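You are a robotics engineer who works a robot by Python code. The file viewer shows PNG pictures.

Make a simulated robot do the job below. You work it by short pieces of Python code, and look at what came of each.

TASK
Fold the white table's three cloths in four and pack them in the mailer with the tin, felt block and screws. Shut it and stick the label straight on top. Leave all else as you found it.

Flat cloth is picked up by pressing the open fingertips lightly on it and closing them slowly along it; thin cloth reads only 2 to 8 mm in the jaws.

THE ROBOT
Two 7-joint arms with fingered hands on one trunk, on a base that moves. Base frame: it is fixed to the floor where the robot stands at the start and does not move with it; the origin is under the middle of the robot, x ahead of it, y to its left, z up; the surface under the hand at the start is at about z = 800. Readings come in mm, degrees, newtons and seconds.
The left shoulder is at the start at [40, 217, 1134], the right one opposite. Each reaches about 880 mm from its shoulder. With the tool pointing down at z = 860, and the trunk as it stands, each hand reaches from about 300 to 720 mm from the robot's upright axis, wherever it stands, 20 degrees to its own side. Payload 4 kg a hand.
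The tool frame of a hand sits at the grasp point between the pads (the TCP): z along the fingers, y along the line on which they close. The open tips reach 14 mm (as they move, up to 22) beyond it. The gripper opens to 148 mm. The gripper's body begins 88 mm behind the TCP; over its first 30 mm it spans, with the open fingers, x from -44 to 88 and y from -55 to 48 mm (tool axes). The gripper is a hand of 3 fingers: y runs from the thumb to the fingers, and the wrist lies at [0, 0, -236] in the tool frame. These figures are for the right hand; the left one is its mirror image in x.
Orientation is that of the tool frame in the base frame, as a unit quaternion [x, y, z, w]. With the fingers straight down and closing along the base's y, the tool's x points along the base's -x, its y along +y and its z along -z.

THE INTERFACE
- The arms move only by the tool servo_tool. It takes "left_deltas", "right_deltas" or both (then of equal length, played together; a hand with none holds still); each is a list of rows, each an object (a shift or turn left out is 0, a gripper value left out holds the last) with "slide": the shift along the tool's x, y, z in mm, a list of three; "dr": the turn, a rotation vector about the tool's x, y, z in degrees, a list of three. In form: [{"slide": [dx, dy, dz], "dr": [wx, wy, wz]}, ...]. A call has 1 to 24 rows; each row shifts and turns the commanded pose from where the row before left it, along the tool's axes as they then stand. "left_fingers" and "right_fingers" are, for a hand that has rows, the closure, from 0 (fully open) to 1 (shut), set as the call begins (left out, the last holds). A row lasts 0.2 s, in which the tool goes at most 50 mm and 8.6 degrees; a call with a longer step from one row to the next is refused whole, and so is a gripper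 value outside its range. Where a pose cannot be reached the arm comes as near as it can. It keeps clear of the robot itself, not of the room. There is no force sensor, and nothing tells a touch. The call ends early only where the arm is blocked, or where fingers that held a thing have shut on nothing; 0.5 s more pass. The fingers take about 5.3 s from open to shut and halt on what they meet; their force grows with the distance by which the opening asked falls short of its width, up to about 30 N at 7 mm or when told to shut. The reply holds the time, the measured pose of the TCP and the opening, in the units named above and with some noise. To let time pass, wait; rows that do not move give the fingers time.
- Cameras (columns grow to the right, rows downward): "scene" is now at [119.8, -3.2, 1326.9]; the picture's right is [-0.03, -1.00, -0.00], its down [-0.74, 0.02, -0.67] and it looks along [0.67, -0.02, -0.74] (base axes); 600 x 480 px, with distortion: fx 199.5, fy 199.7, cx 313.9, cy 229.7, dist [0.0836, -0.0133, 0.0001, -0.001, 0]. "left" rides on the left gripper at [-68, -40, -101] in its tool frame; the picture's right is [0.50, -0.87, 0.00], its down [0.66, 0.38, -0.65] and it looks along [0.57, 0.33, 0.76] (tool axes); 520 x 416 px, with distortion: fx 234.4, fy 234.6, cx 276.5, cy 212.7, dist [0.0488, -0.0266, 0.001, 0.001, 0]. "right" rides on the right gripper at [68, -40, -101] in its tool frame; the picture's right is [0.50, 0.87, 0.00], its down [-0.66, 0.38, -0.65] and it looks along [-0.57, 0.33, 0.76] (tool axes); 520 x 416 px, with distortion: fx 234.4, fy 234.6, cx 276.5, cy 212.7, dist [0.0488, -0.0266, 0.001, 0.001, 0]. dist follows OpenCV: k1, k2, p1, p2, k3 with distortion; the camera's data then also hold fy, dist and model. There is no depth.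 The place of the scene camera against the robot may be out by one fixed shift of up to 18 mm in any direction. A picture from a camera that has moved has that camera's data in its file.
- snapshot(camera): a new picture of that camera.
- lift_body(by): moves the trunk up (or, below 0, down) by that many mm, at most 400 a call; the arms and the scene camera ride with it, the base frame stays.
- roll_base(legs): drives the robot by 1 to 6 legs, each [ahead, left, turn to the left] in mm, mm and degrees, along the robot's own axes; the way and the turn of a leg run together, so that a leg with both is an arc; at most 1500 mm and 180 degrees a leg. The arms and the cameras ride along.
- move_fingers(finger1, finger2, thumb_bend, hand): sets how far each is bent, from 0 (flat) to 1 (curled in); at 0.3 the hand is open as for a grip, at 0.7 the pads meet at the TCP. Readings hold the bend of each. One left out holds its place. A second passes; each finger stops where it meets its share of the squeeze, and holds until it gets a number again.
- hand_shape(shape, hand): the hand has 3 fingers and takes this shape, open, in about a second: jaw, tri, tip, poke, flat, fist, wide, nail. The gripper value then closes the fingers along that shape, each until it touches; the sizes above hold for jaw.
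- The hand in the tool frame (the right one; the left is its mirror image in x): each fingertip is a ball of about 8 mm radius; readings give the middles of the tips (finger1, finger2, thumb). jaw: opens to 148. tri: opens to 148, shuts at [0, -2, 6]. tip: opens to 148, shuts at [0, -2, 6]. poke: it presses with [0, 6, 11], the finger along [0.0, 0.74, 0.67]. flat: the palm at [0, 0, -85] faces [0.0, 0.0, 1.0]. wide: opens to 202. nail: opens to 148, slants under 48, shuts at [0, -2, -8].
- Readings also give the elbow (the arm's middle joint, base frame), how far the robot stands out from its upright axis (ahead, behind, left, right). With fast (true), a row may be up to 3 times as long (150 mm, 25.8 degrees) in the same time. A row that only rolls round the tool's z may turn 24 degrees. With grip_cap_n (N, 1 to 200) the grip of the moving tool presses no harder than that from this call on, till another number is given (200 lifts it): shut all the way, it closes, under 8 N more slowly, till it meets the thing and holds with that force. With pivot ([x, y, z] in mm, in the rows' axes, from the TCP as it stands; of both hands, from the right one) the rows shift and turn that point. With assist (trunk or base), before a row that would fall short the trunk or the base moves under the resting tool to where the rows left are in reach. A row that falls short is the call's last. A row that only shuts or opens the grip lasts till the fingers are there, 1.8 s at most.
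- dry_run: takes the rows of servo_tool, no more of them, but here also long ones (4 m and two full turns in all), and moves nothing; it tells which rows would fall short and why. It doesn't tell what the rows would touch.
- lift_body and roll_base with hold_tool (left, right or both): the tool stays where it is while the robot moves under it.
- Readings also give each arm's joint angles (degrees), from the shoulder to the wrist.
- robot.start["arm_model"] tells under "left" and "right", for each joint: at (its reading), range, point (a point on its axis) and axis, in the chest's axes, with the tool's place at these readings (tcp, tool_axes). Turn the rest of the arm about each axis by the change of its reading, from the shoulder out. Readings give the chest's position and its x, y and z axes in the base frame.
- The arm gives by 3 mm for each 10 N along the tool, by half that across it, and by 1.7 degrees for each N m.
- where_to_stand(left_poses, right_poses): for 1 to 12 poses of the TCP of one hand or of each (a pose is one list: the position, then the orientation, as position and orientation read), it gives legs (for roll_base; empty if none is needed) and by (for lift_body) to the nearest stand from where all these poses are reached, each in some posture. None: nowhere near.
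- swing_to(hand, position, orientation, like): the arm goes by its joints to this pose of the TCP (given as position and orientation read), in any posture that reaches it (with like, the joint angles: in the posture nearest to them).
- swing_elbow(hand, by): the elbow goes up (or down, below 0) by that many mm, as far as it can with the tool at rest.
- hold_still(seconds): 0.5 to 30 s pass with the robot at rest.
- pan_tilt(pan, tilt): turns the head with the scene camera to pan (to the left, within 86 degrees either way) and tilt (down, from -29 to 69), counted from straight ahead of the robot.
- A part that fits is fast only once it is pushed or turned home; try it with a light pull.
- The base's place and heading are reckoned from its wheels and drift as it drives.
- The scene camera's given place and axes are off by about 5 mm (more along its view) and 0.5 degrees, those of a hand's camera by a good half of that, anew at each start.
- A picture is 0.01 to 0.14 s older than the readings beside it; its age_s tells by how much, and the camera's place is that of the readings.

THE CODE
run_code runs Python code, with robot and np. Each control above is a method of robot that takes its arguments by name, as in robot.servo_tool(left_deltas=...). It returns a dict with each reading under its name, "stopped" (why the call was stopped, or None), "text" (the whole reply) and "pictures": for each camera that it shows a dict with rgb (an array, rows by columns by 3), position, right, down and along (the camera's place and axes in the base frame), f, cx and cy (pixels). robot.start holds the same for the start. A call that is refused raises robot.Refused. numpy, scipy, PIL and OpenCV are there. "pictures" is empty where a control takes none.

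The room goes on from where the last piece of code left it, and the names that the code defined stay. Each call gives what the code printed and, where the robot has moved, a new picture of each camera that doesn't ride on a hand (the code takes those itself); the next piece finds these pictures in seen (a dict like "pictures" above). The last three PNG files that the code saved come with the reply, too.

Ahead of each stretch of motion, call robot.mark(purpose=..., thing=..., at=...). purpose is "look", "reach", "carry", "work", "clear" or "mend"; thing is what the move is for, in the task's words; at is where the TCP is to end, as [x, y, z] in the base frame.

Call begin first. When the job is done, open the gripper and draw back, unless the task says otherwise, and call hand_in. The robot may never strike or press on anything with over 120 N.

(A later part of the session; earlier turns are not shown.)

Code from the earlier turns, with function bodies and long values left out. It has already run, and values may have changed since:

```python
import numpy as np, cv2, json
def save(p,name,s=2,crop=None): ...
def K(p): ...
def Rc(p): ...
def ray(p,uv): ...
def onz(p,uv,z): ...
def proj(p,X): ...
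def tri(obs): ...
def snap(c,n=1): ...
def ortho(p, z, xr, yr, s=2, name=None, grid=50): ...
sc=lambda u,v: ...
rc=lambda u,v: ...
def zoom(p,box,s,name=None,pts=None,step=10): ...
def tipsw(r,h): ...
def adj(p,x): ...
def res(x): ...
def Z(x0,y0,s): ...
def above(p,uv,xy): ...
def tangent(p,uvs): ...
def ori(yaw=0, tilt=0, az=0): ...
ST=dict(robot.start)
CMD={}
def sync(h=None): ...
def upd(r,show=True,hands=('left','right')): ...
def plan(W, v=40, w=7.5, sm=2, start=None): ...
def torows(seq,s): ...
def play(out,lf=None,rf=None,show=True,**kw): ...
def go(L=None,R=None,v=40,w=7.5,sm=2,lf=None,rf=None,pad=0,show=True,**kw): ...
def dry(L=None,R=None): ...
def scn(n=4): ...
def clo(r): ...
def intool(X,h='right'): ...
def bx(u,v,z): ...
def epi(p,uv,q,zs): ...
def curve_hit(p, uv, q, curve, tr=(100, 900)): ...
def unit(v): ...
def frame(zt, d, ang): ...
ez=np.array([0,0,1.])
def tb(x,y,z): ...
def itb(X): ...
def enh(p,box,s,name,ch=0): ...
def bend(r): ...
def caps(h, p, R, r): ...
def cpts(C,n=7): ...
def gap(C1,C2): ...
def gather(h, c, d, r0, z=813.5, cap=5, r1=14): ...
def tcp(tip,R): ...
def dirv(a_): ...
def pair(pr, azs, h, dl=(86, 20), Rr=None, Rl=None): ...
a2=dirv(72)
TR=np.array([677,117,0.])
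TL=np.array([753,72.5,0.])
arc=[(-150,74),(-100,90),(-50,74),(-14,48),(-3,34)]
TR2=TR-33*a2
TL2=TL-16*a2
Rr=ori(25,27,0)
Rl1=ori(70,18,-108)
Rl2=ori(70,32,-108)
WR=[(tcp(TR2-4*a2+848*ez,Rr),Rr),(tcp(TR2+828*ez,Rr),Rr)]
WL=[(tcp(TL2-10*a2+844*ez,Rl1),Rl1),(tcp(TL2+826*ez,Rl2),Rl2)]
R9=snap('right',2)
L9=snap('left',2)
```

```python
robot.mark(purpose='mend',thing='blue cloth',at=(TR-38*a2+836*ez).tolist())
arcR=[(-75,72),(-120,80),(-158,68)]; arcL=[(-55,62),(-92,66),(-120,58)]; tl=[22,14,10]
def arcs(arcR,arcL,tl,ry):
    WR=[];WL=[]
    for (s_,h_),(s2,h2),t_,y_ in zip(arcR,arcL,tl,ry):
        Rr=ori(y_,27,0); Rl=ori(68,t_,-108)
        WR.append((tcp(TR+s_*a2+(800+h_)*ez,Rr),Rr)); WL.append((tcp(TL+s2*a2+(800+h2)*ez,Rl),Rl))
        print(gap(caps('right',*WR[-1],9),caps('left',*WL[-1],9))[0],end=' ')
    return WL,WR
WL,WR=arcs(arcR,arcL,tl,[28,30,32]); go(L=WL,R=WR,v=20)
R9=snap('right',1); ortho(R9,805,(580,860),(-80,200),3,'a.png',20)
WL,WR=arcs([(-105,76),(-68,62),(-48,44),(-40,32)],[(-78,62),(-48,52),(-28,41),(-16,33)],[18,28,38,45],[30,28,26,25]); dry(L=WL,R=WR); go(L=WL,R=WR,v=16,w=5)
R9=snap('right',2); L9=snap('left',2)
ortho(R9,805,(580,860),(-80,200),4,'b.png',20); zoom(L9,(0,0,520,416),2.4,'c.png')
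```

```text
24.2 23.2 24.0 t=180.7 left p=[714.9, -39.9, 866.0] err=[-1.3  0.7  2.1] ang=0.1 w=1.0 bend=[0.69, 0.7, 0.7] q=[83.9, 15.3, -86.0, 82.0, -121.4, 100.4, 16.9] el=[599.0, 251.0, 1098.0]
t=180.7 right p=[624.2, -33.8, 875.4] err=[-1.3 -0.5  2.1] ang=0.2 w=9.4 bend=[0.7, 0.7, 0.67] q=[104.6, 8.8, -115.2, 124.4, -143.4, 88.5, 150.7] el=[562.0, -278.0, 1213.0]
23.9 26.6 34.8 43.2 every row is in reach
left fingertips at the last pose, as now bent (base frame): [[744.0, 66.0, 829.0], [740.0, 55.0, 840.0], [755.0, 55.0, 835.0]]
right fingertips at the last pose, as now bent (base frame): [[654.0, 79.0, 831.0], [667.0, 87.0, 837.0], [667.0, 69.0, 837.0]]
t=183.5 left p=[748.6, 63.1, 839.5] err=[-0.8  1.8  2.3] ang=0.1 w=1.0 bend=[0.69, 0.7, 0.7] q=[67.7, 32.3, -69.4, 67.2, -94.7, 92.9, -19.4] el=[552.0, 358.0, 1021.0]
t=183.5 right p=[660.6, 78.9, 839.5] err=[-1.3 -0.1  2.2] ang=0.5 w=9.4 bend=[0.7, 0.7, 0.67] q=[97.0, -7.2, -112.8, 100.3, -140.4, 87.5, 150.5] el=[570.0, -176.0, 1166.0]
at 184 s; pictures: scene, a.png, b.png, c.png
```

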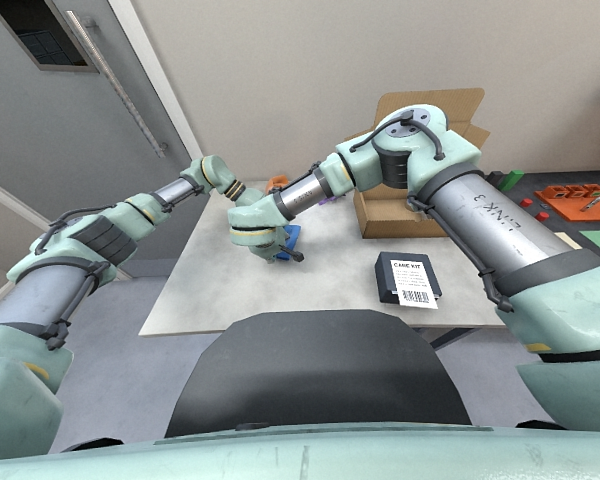

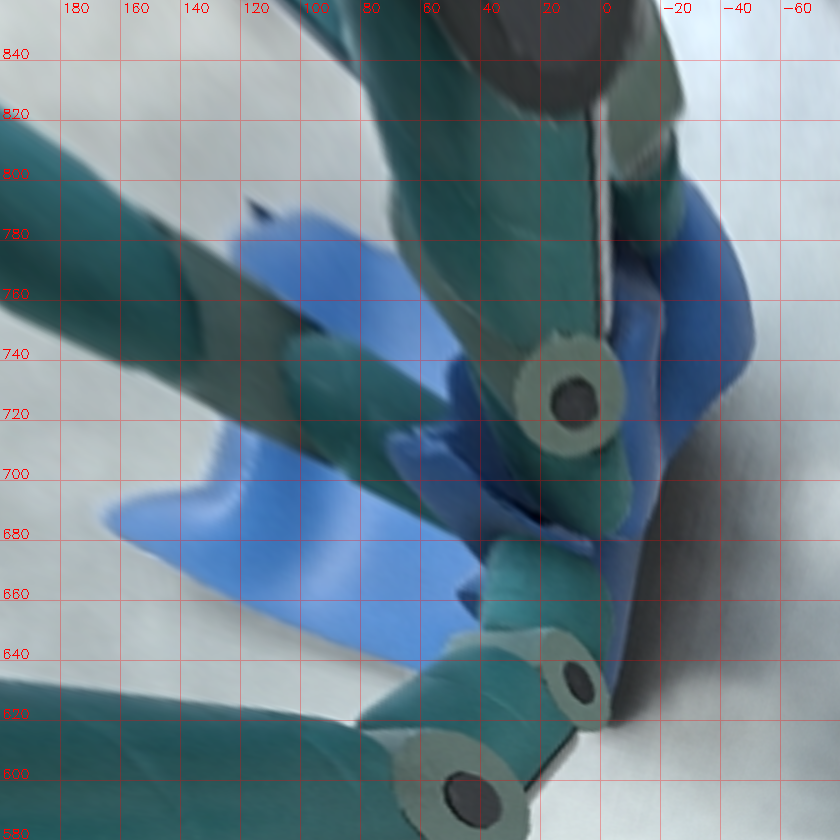

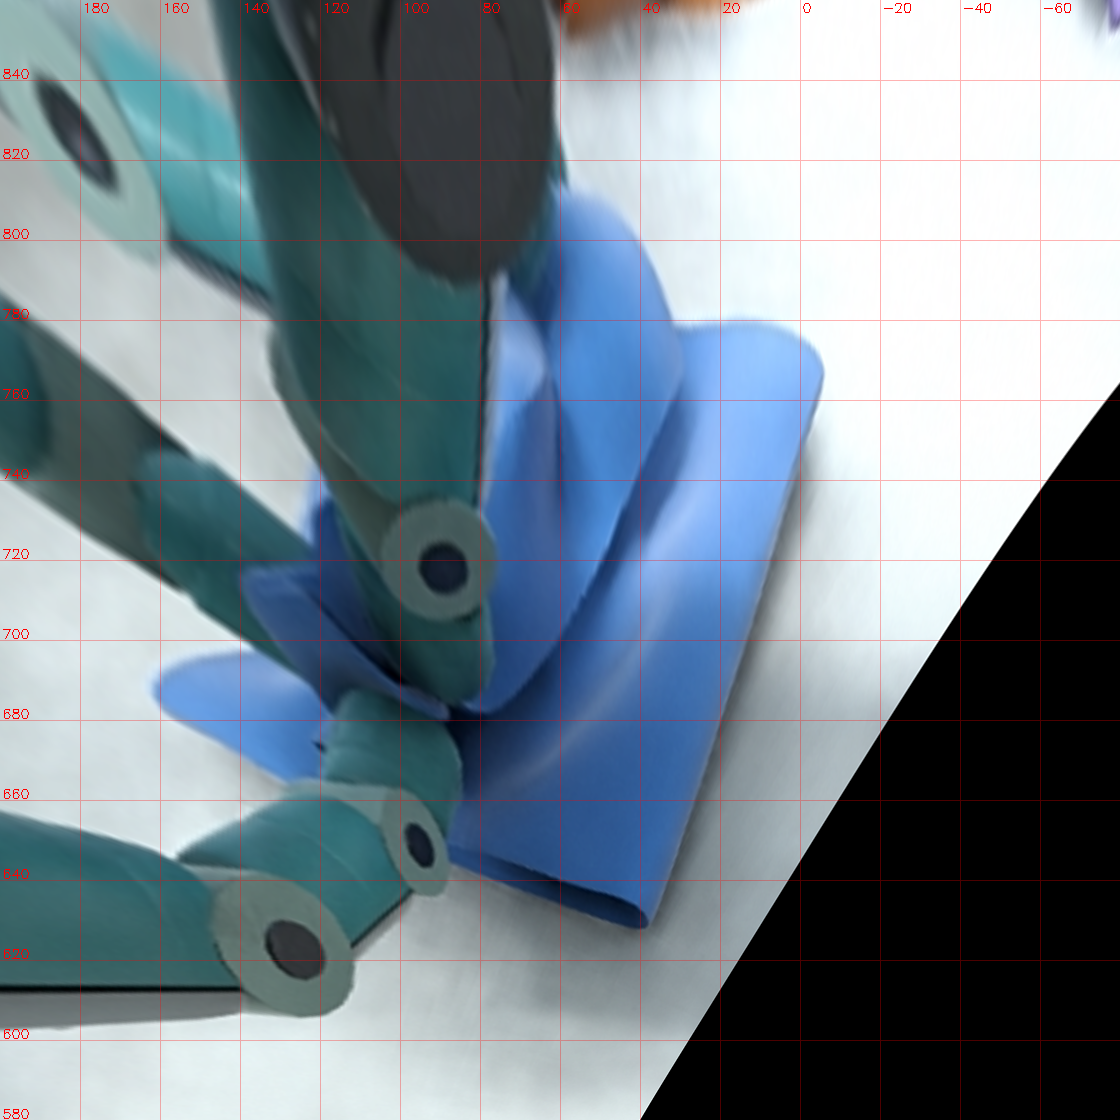

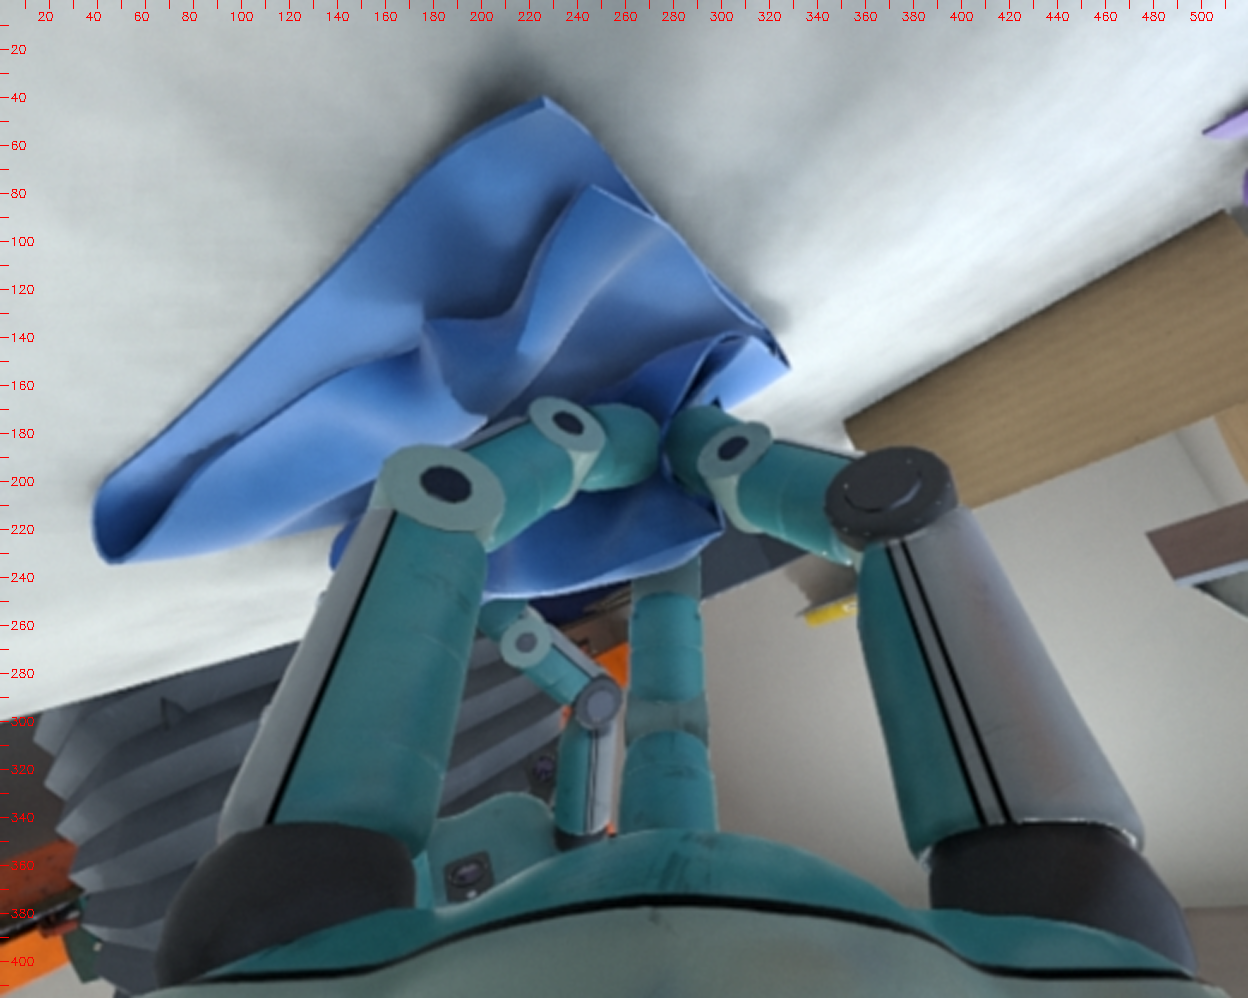

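```python
robot.mark(purpose='clear',thing='blue cloth',at=(TR+20*a2+880*ez).tolist())
pl,Rl=CMD['left']; pr,Rr=CMD['right']
go(L=[(pl+4*a2+5*ez,None)],R=[(pr+4*a2+2*ez,None)],v=1.5,sm=0,lf=clo(22),rf=clo(22),grip_cap_n=200)
R9=snap('right',1); zoom(R9,(0,0,520,416),2,'a.png')
go(L=[(pl+40*a2+10*ez,None),(pl+75*a2+50*ez,ori(70,30,-108))],R=[(pr+40*a2+4*ez,None),(pr+70*a2+45*ez,None)],v=16)
R9=snap('right',2); L9=snap('left',2)
ortho(L9,808,(580,860),(-80,200),4,'b.png',20); zoom(L9,(0,0,520,416),2.4,'c.png')
```

```text
t=185.6 left p=[750.0, 66.4, 844.4] err=[-0.6  1.3  2.2] ang=0.2 w=27.3 bend=[0.62, 0.62, 0.63] q=[68.3, 32.6, -69.5, 67.1, -94.6, 93.5, -19.6] el=[552.0, 360.0, 1024.0]
t=185.6 right p=[662.1, 83.1, 841.3] err=[-1.1  0.3  2. ] ang=0.5 w=28.0 bend=[0.62, 0.63, 0.62] q=[97.1, -7.7, -112.5, 99.4, -140.0, 87.5, 150.0] el=[569.0, -173.0, 1166.0]
t=187.8 left p=[771.7, 133.6, 889.8] err=[-0.8  1.   2.6] ang=0.2 w=27.3 bend=[0.62, 0.62, 0.63] q=[80.2, 36.3, -77.3, 68.4, -103.0, 101.9, -17.4] el=[558.0, 378.0, 1087.0]
t=187.8 right p=[681.9, 145.6, 884.5] err=[-1.6  0.1  2.2] ang=0.5 w=28.0 bend=[0.62, 0.63, 0.62] q=[99.7, -15.7, -107.6, 85.0, -132.7, 89.0, 140.4] el=[556.0, -122.0, 1183.0]
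at 188 s; pictures: scene, a.png, b.png, c.png
```

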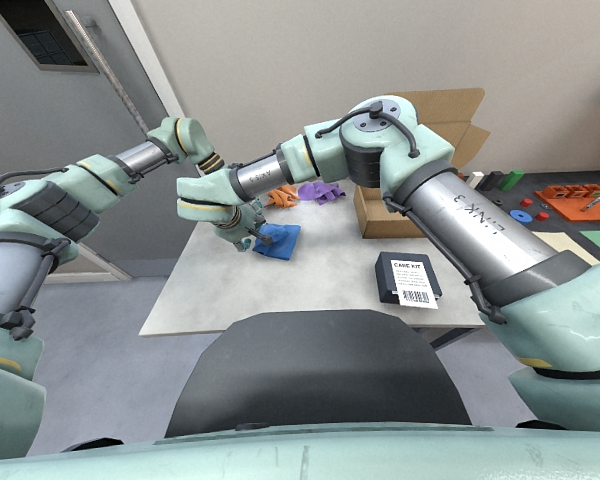

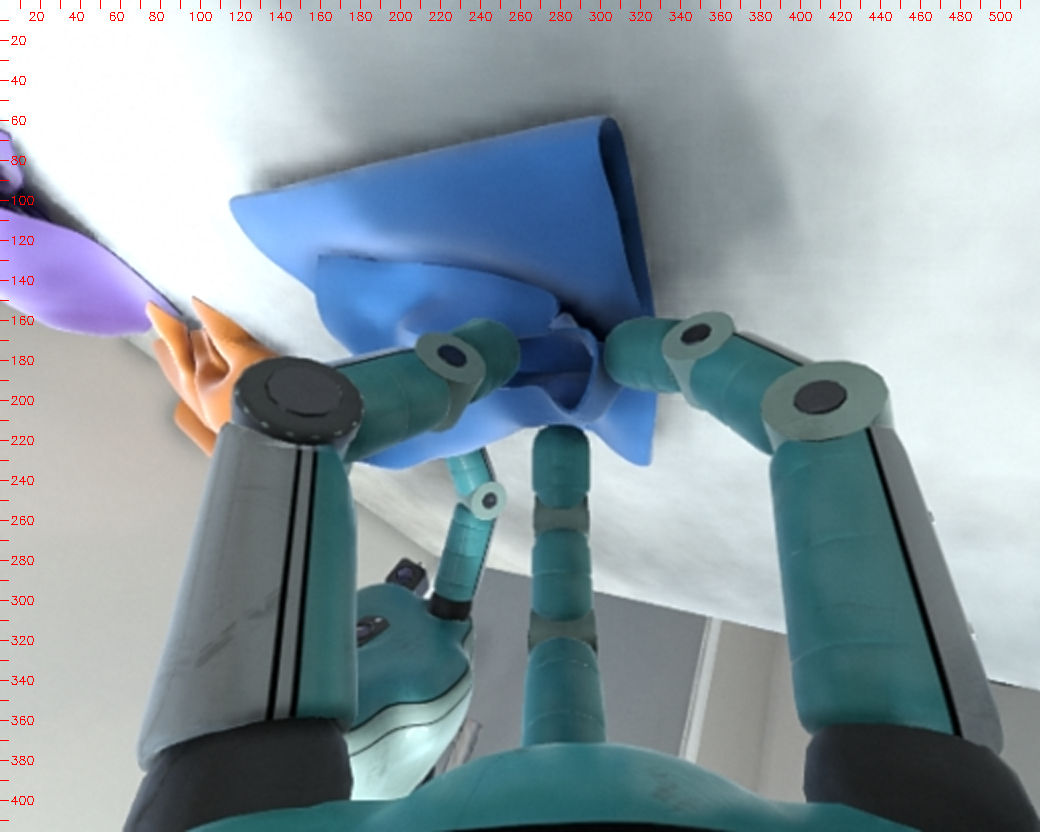

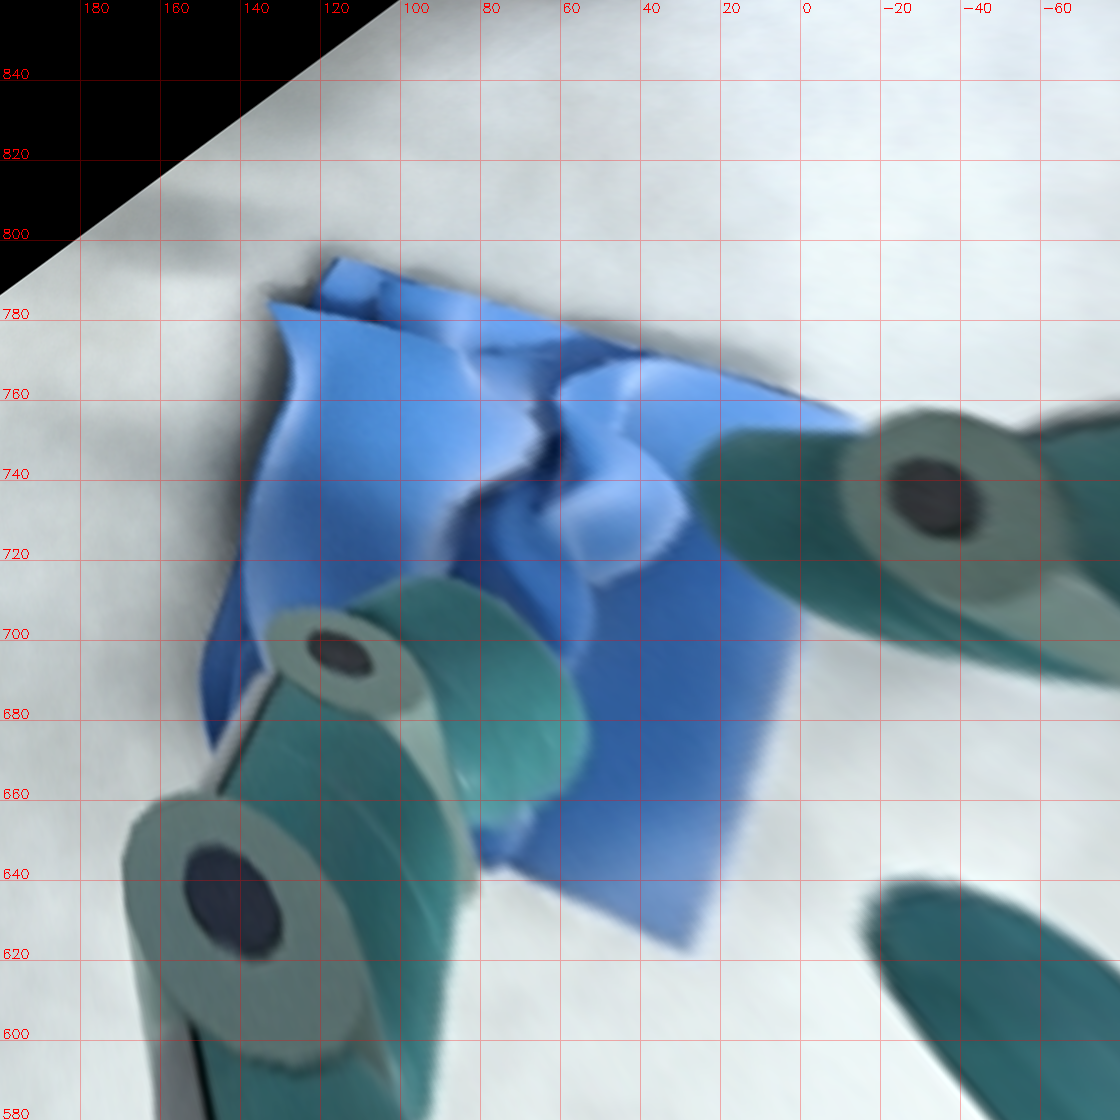

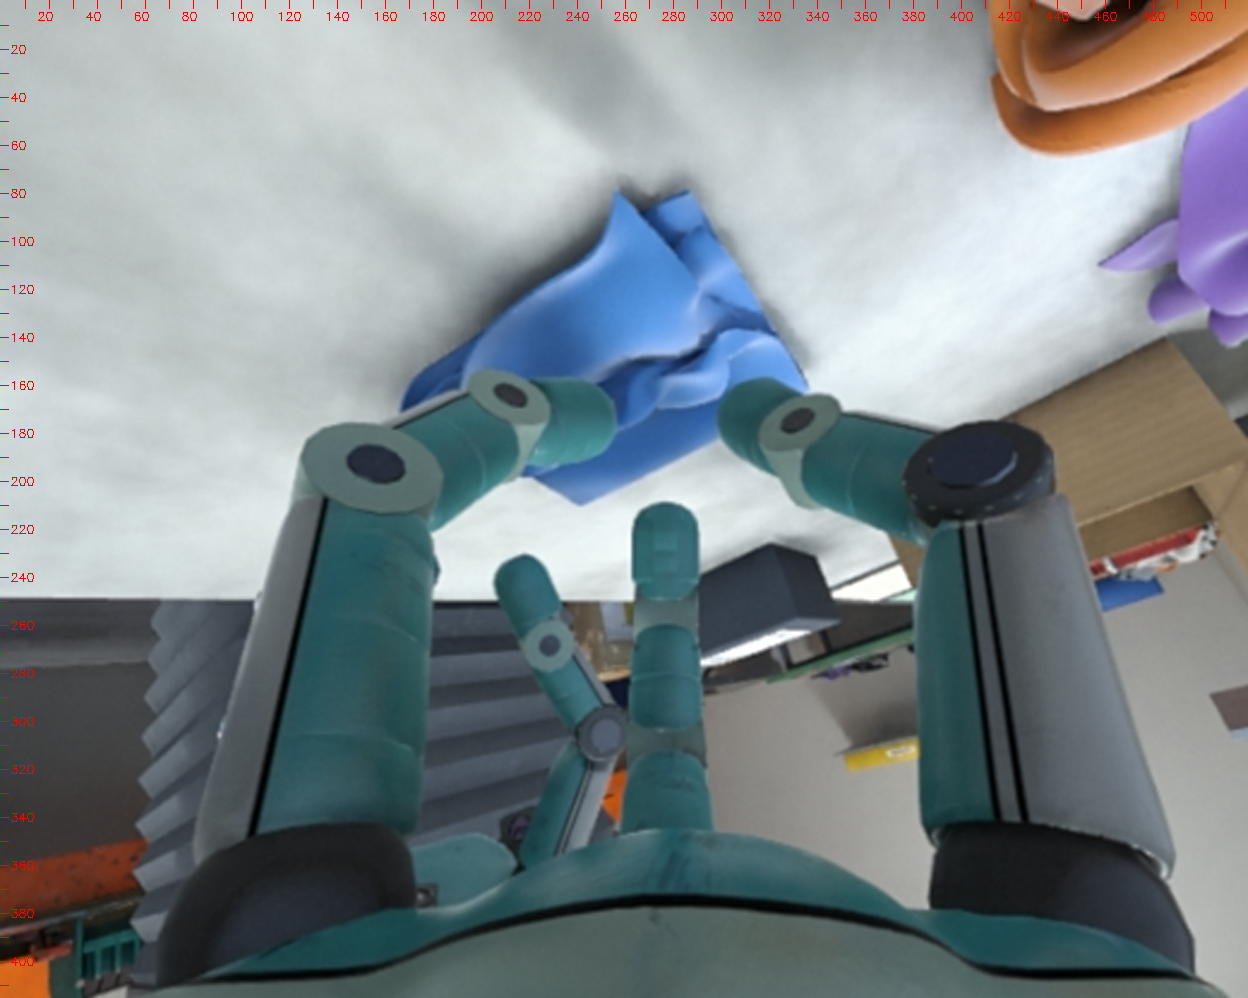

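```python
robot.mark(purpose='mend',thing='blue cloth',at=[690,70,915])
go(L=[([770,215,905],ori(95,15,-100))],R=[([680,75,915],ori(35,5,20))],v=25,rf=clo(60),lf=clo(50))
R9=snap('right',6); L9=snap('left',6); S8=scn(6)
ortho(R9,812,(600,820),(-40,180),5.5,'a.png',20); ortho(L9,812,(600,820),(-40,180),5.5,'b.png',20); zoom(R9,(160,80,400,280),5,'c.png')
```

```text
t=189.6 left p=[769.2, 216.3, 906.9] err=[-0.8  1.3  1.9] ang=0.1 w=83.6 bend=[0.48, 0.48, 0.47] q=[86.2, 43.9, -82.2, 77.8, -114.1, 105.8, 9.2] el=[536.0, 419.0, 1119.0]
t=189.6 right p=[678.9, 75.9, 917.4] err=[-1.1  0.9  2.4] ang=0.3 w=102.5 bend=[0.42, 0.42, 0.43] q=[101.0, -3.8, -101.4, 80.5, -109.6, 92.5, 106.7] el=[568.0, -195.0, 1197.0]
at 190 s; pictures: scene, a.png, b.png, c.png
```

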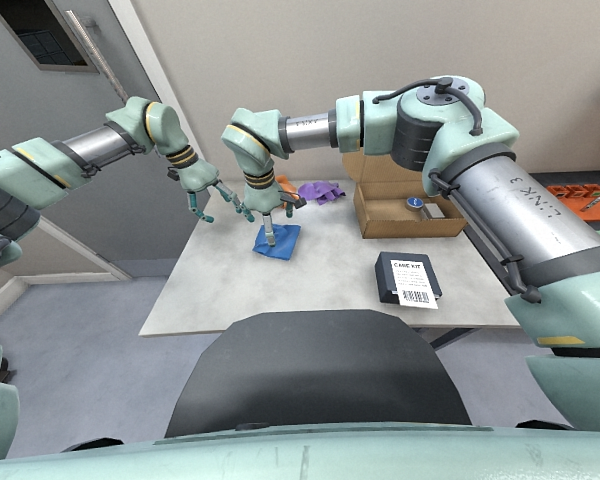

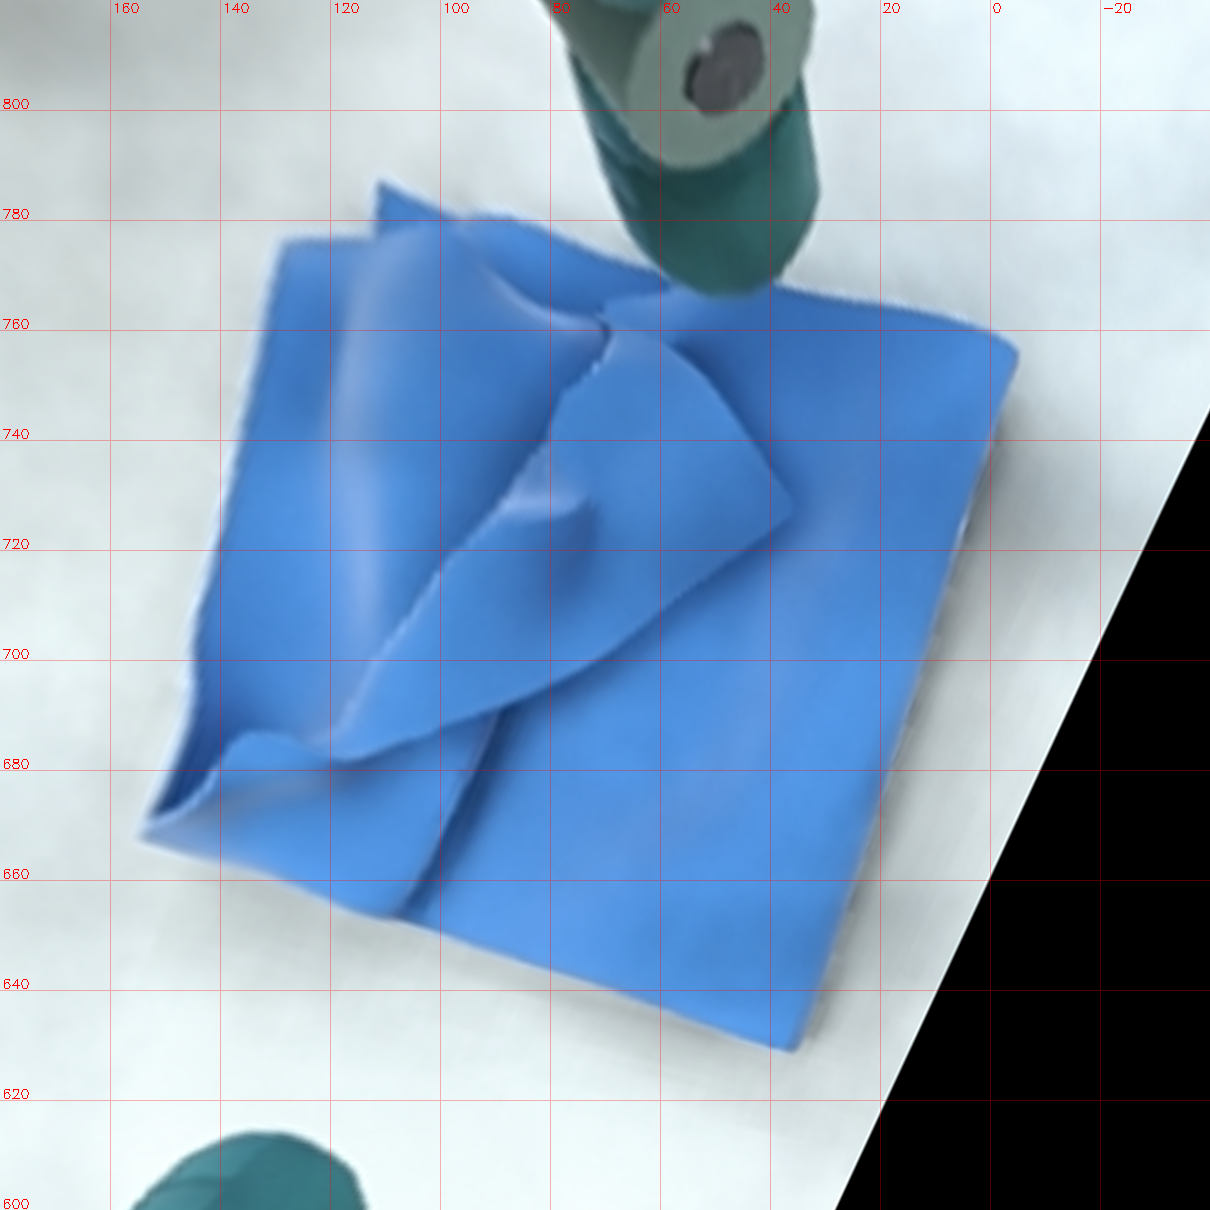

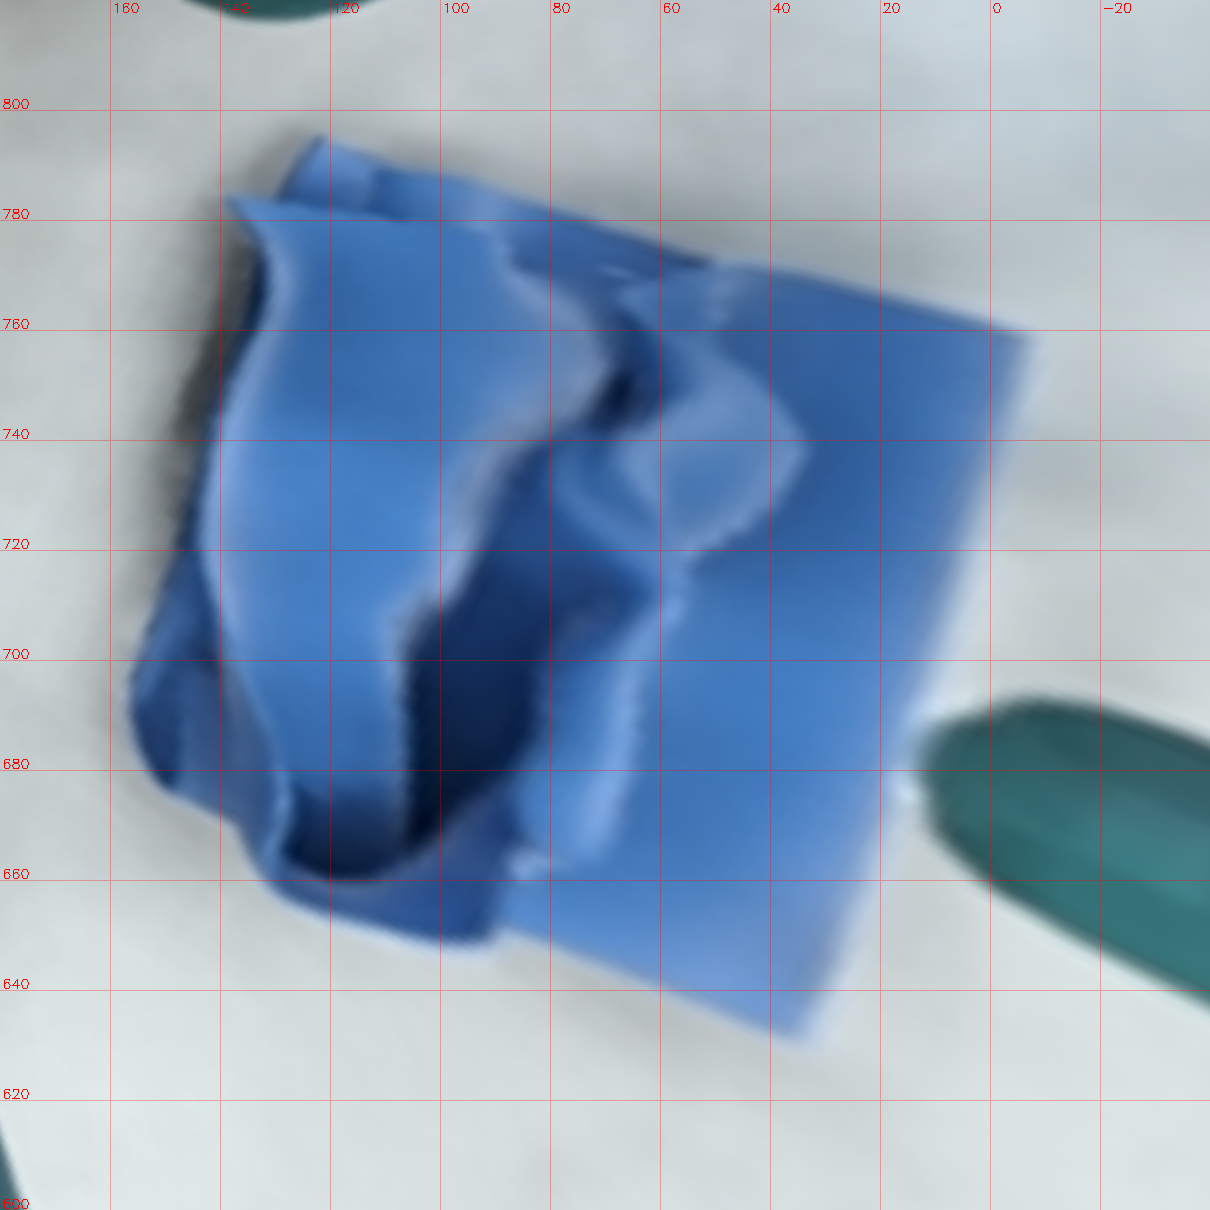

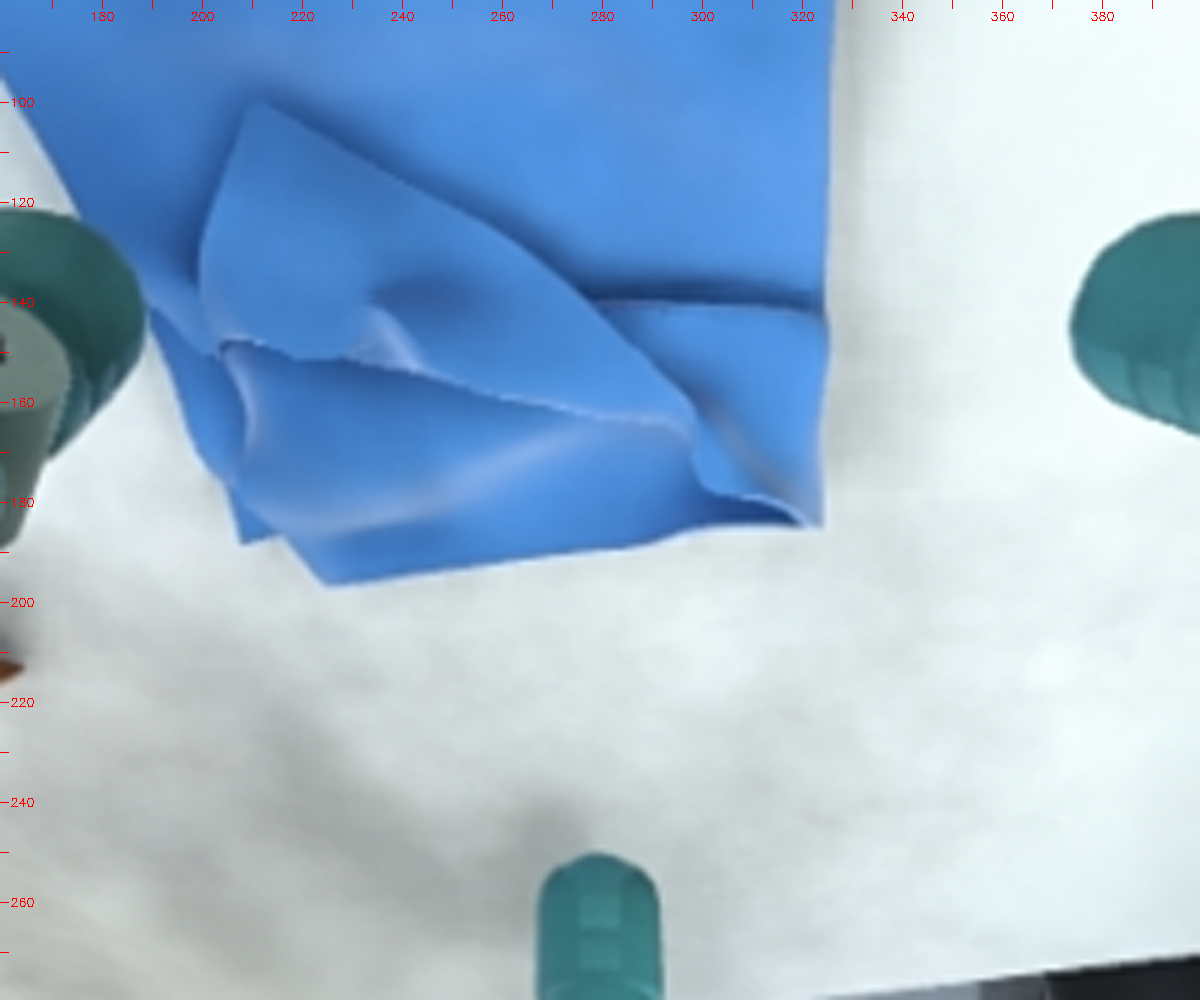

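```python
def opx(p,z,xr,yr,s): return lambda u,v: proj(p,[[xr[1]-v/s,yr[1]-u/s,z]])[0]
oa=opx(R9,812,(600,820),(-40,180),5.5); ob=opx(L9,812,(600,820),(-40,180),5.5)
print('D',tri([(R9,oa(793,510)),(L9,ob(808,452))]))
print('B',tri([(R9,oa(280,243)),(L9,ob(222,195))]))
print('C',tri([(R9,oa(380,180)),(L9,ob(322,137))]))
print('near top',tri([(R9,oa(140,835)),(L9,ob(285,885))]))
print('kink',tri([(R9,oa(400,918)),(L9,ob(485,950))]))
print('far fold',tri([(R9,oa(605,305)),(L9,ob(615,292))]))
print('F2 far',tri([(R9,oa(1018,352)),(L9,ob(1035,338))]),'F2 near',tri([(R9,oa(797,1050)),(L9,ob(810,1045))]))
edge=[ob(808,452),ob(740,520),ob(690,570),ob(650,660),ob(630,760),ob(610,850),ob(520,870)]
for uv in [(700,580),(600,660),(500,705),(400,748),(345,760)]: print(curve_hit(R9,oa(*uv),L9,edge,(150,300)))
zoom(L9,(150,60,400,260),5,'c.png'); zoom(S8,(240,205,310,270),14,'a.png')
```

```text
D (array([733.3,  34.4, 809.9]), [[-6.2, 0.5], [-3.5, -0.8]])
B (array([782.4, 133.4, 804.7]), [[-1.2, 0.2], [-1.4, -0.3]])
C (array([793.8, 114.6, 804.9]), [[-0.9, 0.2], [-0.9, -0.3]])
near top (array([668. , 142.8, 825.4]), [[-2.4, -0.5], [-2.1, 0.4]])
kink (array([653.4, 102.3, 820.1]), [[-1.4, -0.2], [-0.9, 0.2]])
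far fold (array([765.9,  69.6, 812.1]), [[-1.4, 0.2], [-1.0, -0.3]])
F2 far (array([757.6,  -5.7, 812.2]), [[-2.3, 0.2], [-1.0, -0.4]]) F2 near (array([630. ,  34.5, 812.9]), [[-1.4, -0.2], [-0.6, 0.1]])
(array([715. ,  53. , 810.8]), 0.1, array([284.9, 219.6]))
(array([698.6,  69.3, 816.5]), 0.1, array([269.3, 220.9]))
(array([688.3,  83.6, 824.6]), 0.2, array([257.6, 223.2]))
(array([679.7,  97.6, 830.3]), 0.1, array([246.2, 223.7]))
(array([677.7, 106.7, 830.2]), 0.1, array([240.9, 220.7]))
at 190 s; pictures: c.png, a.png
```

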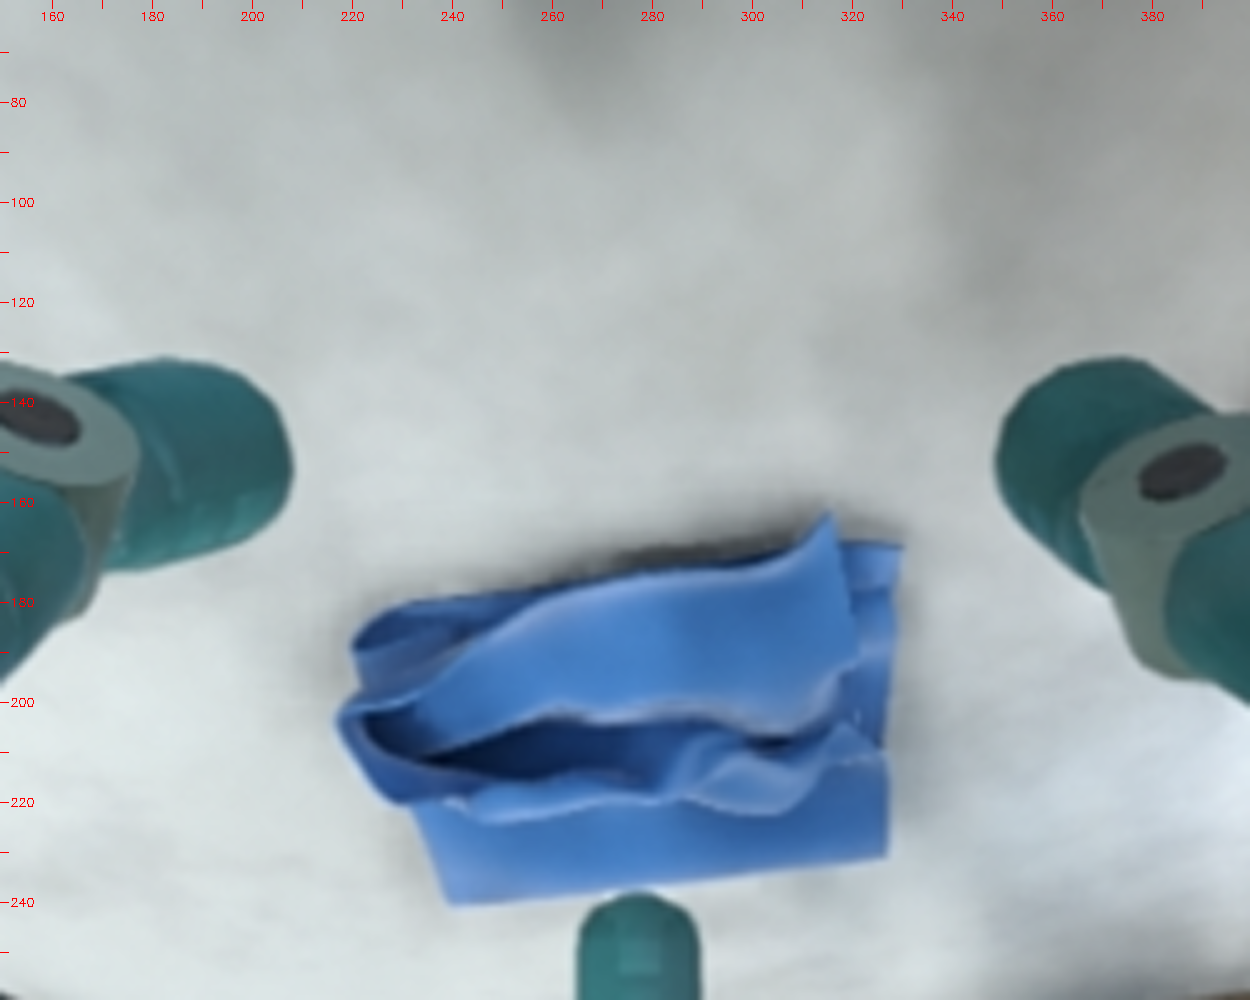

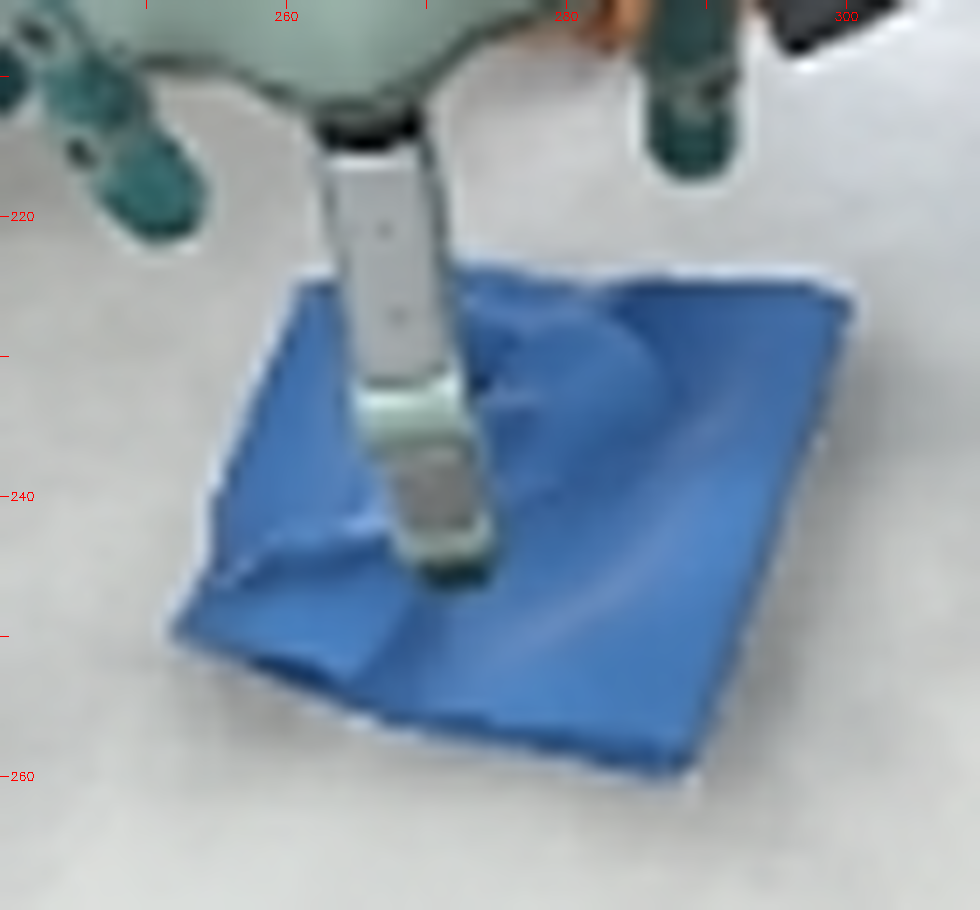

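```python
Rs=ori(70,20,40); f1=np.array(ST['right_fingertips'][0],float)
def attip(X,R,f): return np.array(X,float)-R.apply(f)
W=[(attip(x,Rs,f1),Rs) for x in ([664,52,845],[672,59,820],[700,81,820])]
W2=[(attip(x,Rs,f1),Rs) for x in ([728,101,826],[770,130,828],[782,138,850])]
for w_ in W+W2: print(gap(caps('right',*w_,60),caps('left',*CMD['left'],50))[0],end=' ')
Lw=([745,275,925],ori(110,12,-90))
print([gap(caps('right',*w_,60),caps('left',np.array(Lw[0]),Lw[1],50))[0] for w_ in W+W2])
dry(R=W+W2,L=[Lw]+[(None,None)]*5);
```

```text
44.3 42.8 12.6 -15.1 -14.3 -4.0 [70.6, 71.2, 43.9, 21.9, 32.0, 33.2]
right hand would fall short: row 6 (row 6: joint 2 at its end (1 is at the shoulder); short by 23.0 mm and 0.0 degrees; no clear posture reaches the last pose from here; it does with the base 100.0 mm ahead and 0.0 to the left; it does with the tool turned by [7.0, -13.0, -1.0] degrees about the base axes; with assist the robot looks for a place from which the rows are in reach)
left fingertips at the last pose, as now bent (base frame): [[706.0, 306.0, 915.0], [735.0, 227.0, 931.0], [791.0, 292.0, 918.0]]
right fingertips at the last pose, as now bent (base frame): [[781.0, 139.0, 853.0], [812.0, 233.0, 884.0], [879.0, 154.0, 884.0]]
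at 190 s; pictures: scene
```

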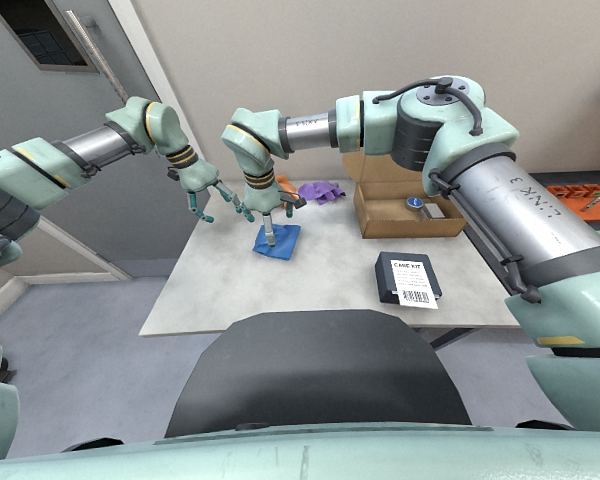

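```python
Rs=ori(70,28,40); f1=np.array([46*0.866,46*0.5,6])
W=[(attip(x,Rs,f1),Rs) for x in ([664,52,845],[672,59,820],[702,82,820])]
W2=[(attip(x,Rs,f1),Rs) for x in ([728,101,826],[765,127,828],[768,130,852])]
dry(R=W+W2)
go(R=W[:1],L=[Lw],v=25,rf=clo(46),show=False)
go(R=W[1:],v=10)
R9=snap('right',2); L9=snap('left',2)
zoom(R9,(200,0,520,300),3.5,'a.png'); zoom(L9,(150,80,400,280),4.5,'c.png')
```

```text
every row is in reach
right fingertips at the last pose, as now bent (base frame): [[758.0, 123.0, 848.0], [785.0, 214.0, 890.0], [852.0, 134.0, 891.0]]
t=193.9 right p=[729.8, 106.7, 849.3] err=[-1.2  0.4  2.4] ang=0.1 w=75.2 bend=[0.5, 0.5, 0.5] q=[91.7, 0.9, -106.2, 87.9, -128.3, 64.1, 95.4] el=[575.0, -227.0, 1136.0]
at 194 s; pictures: scene, a.png, c.png
```

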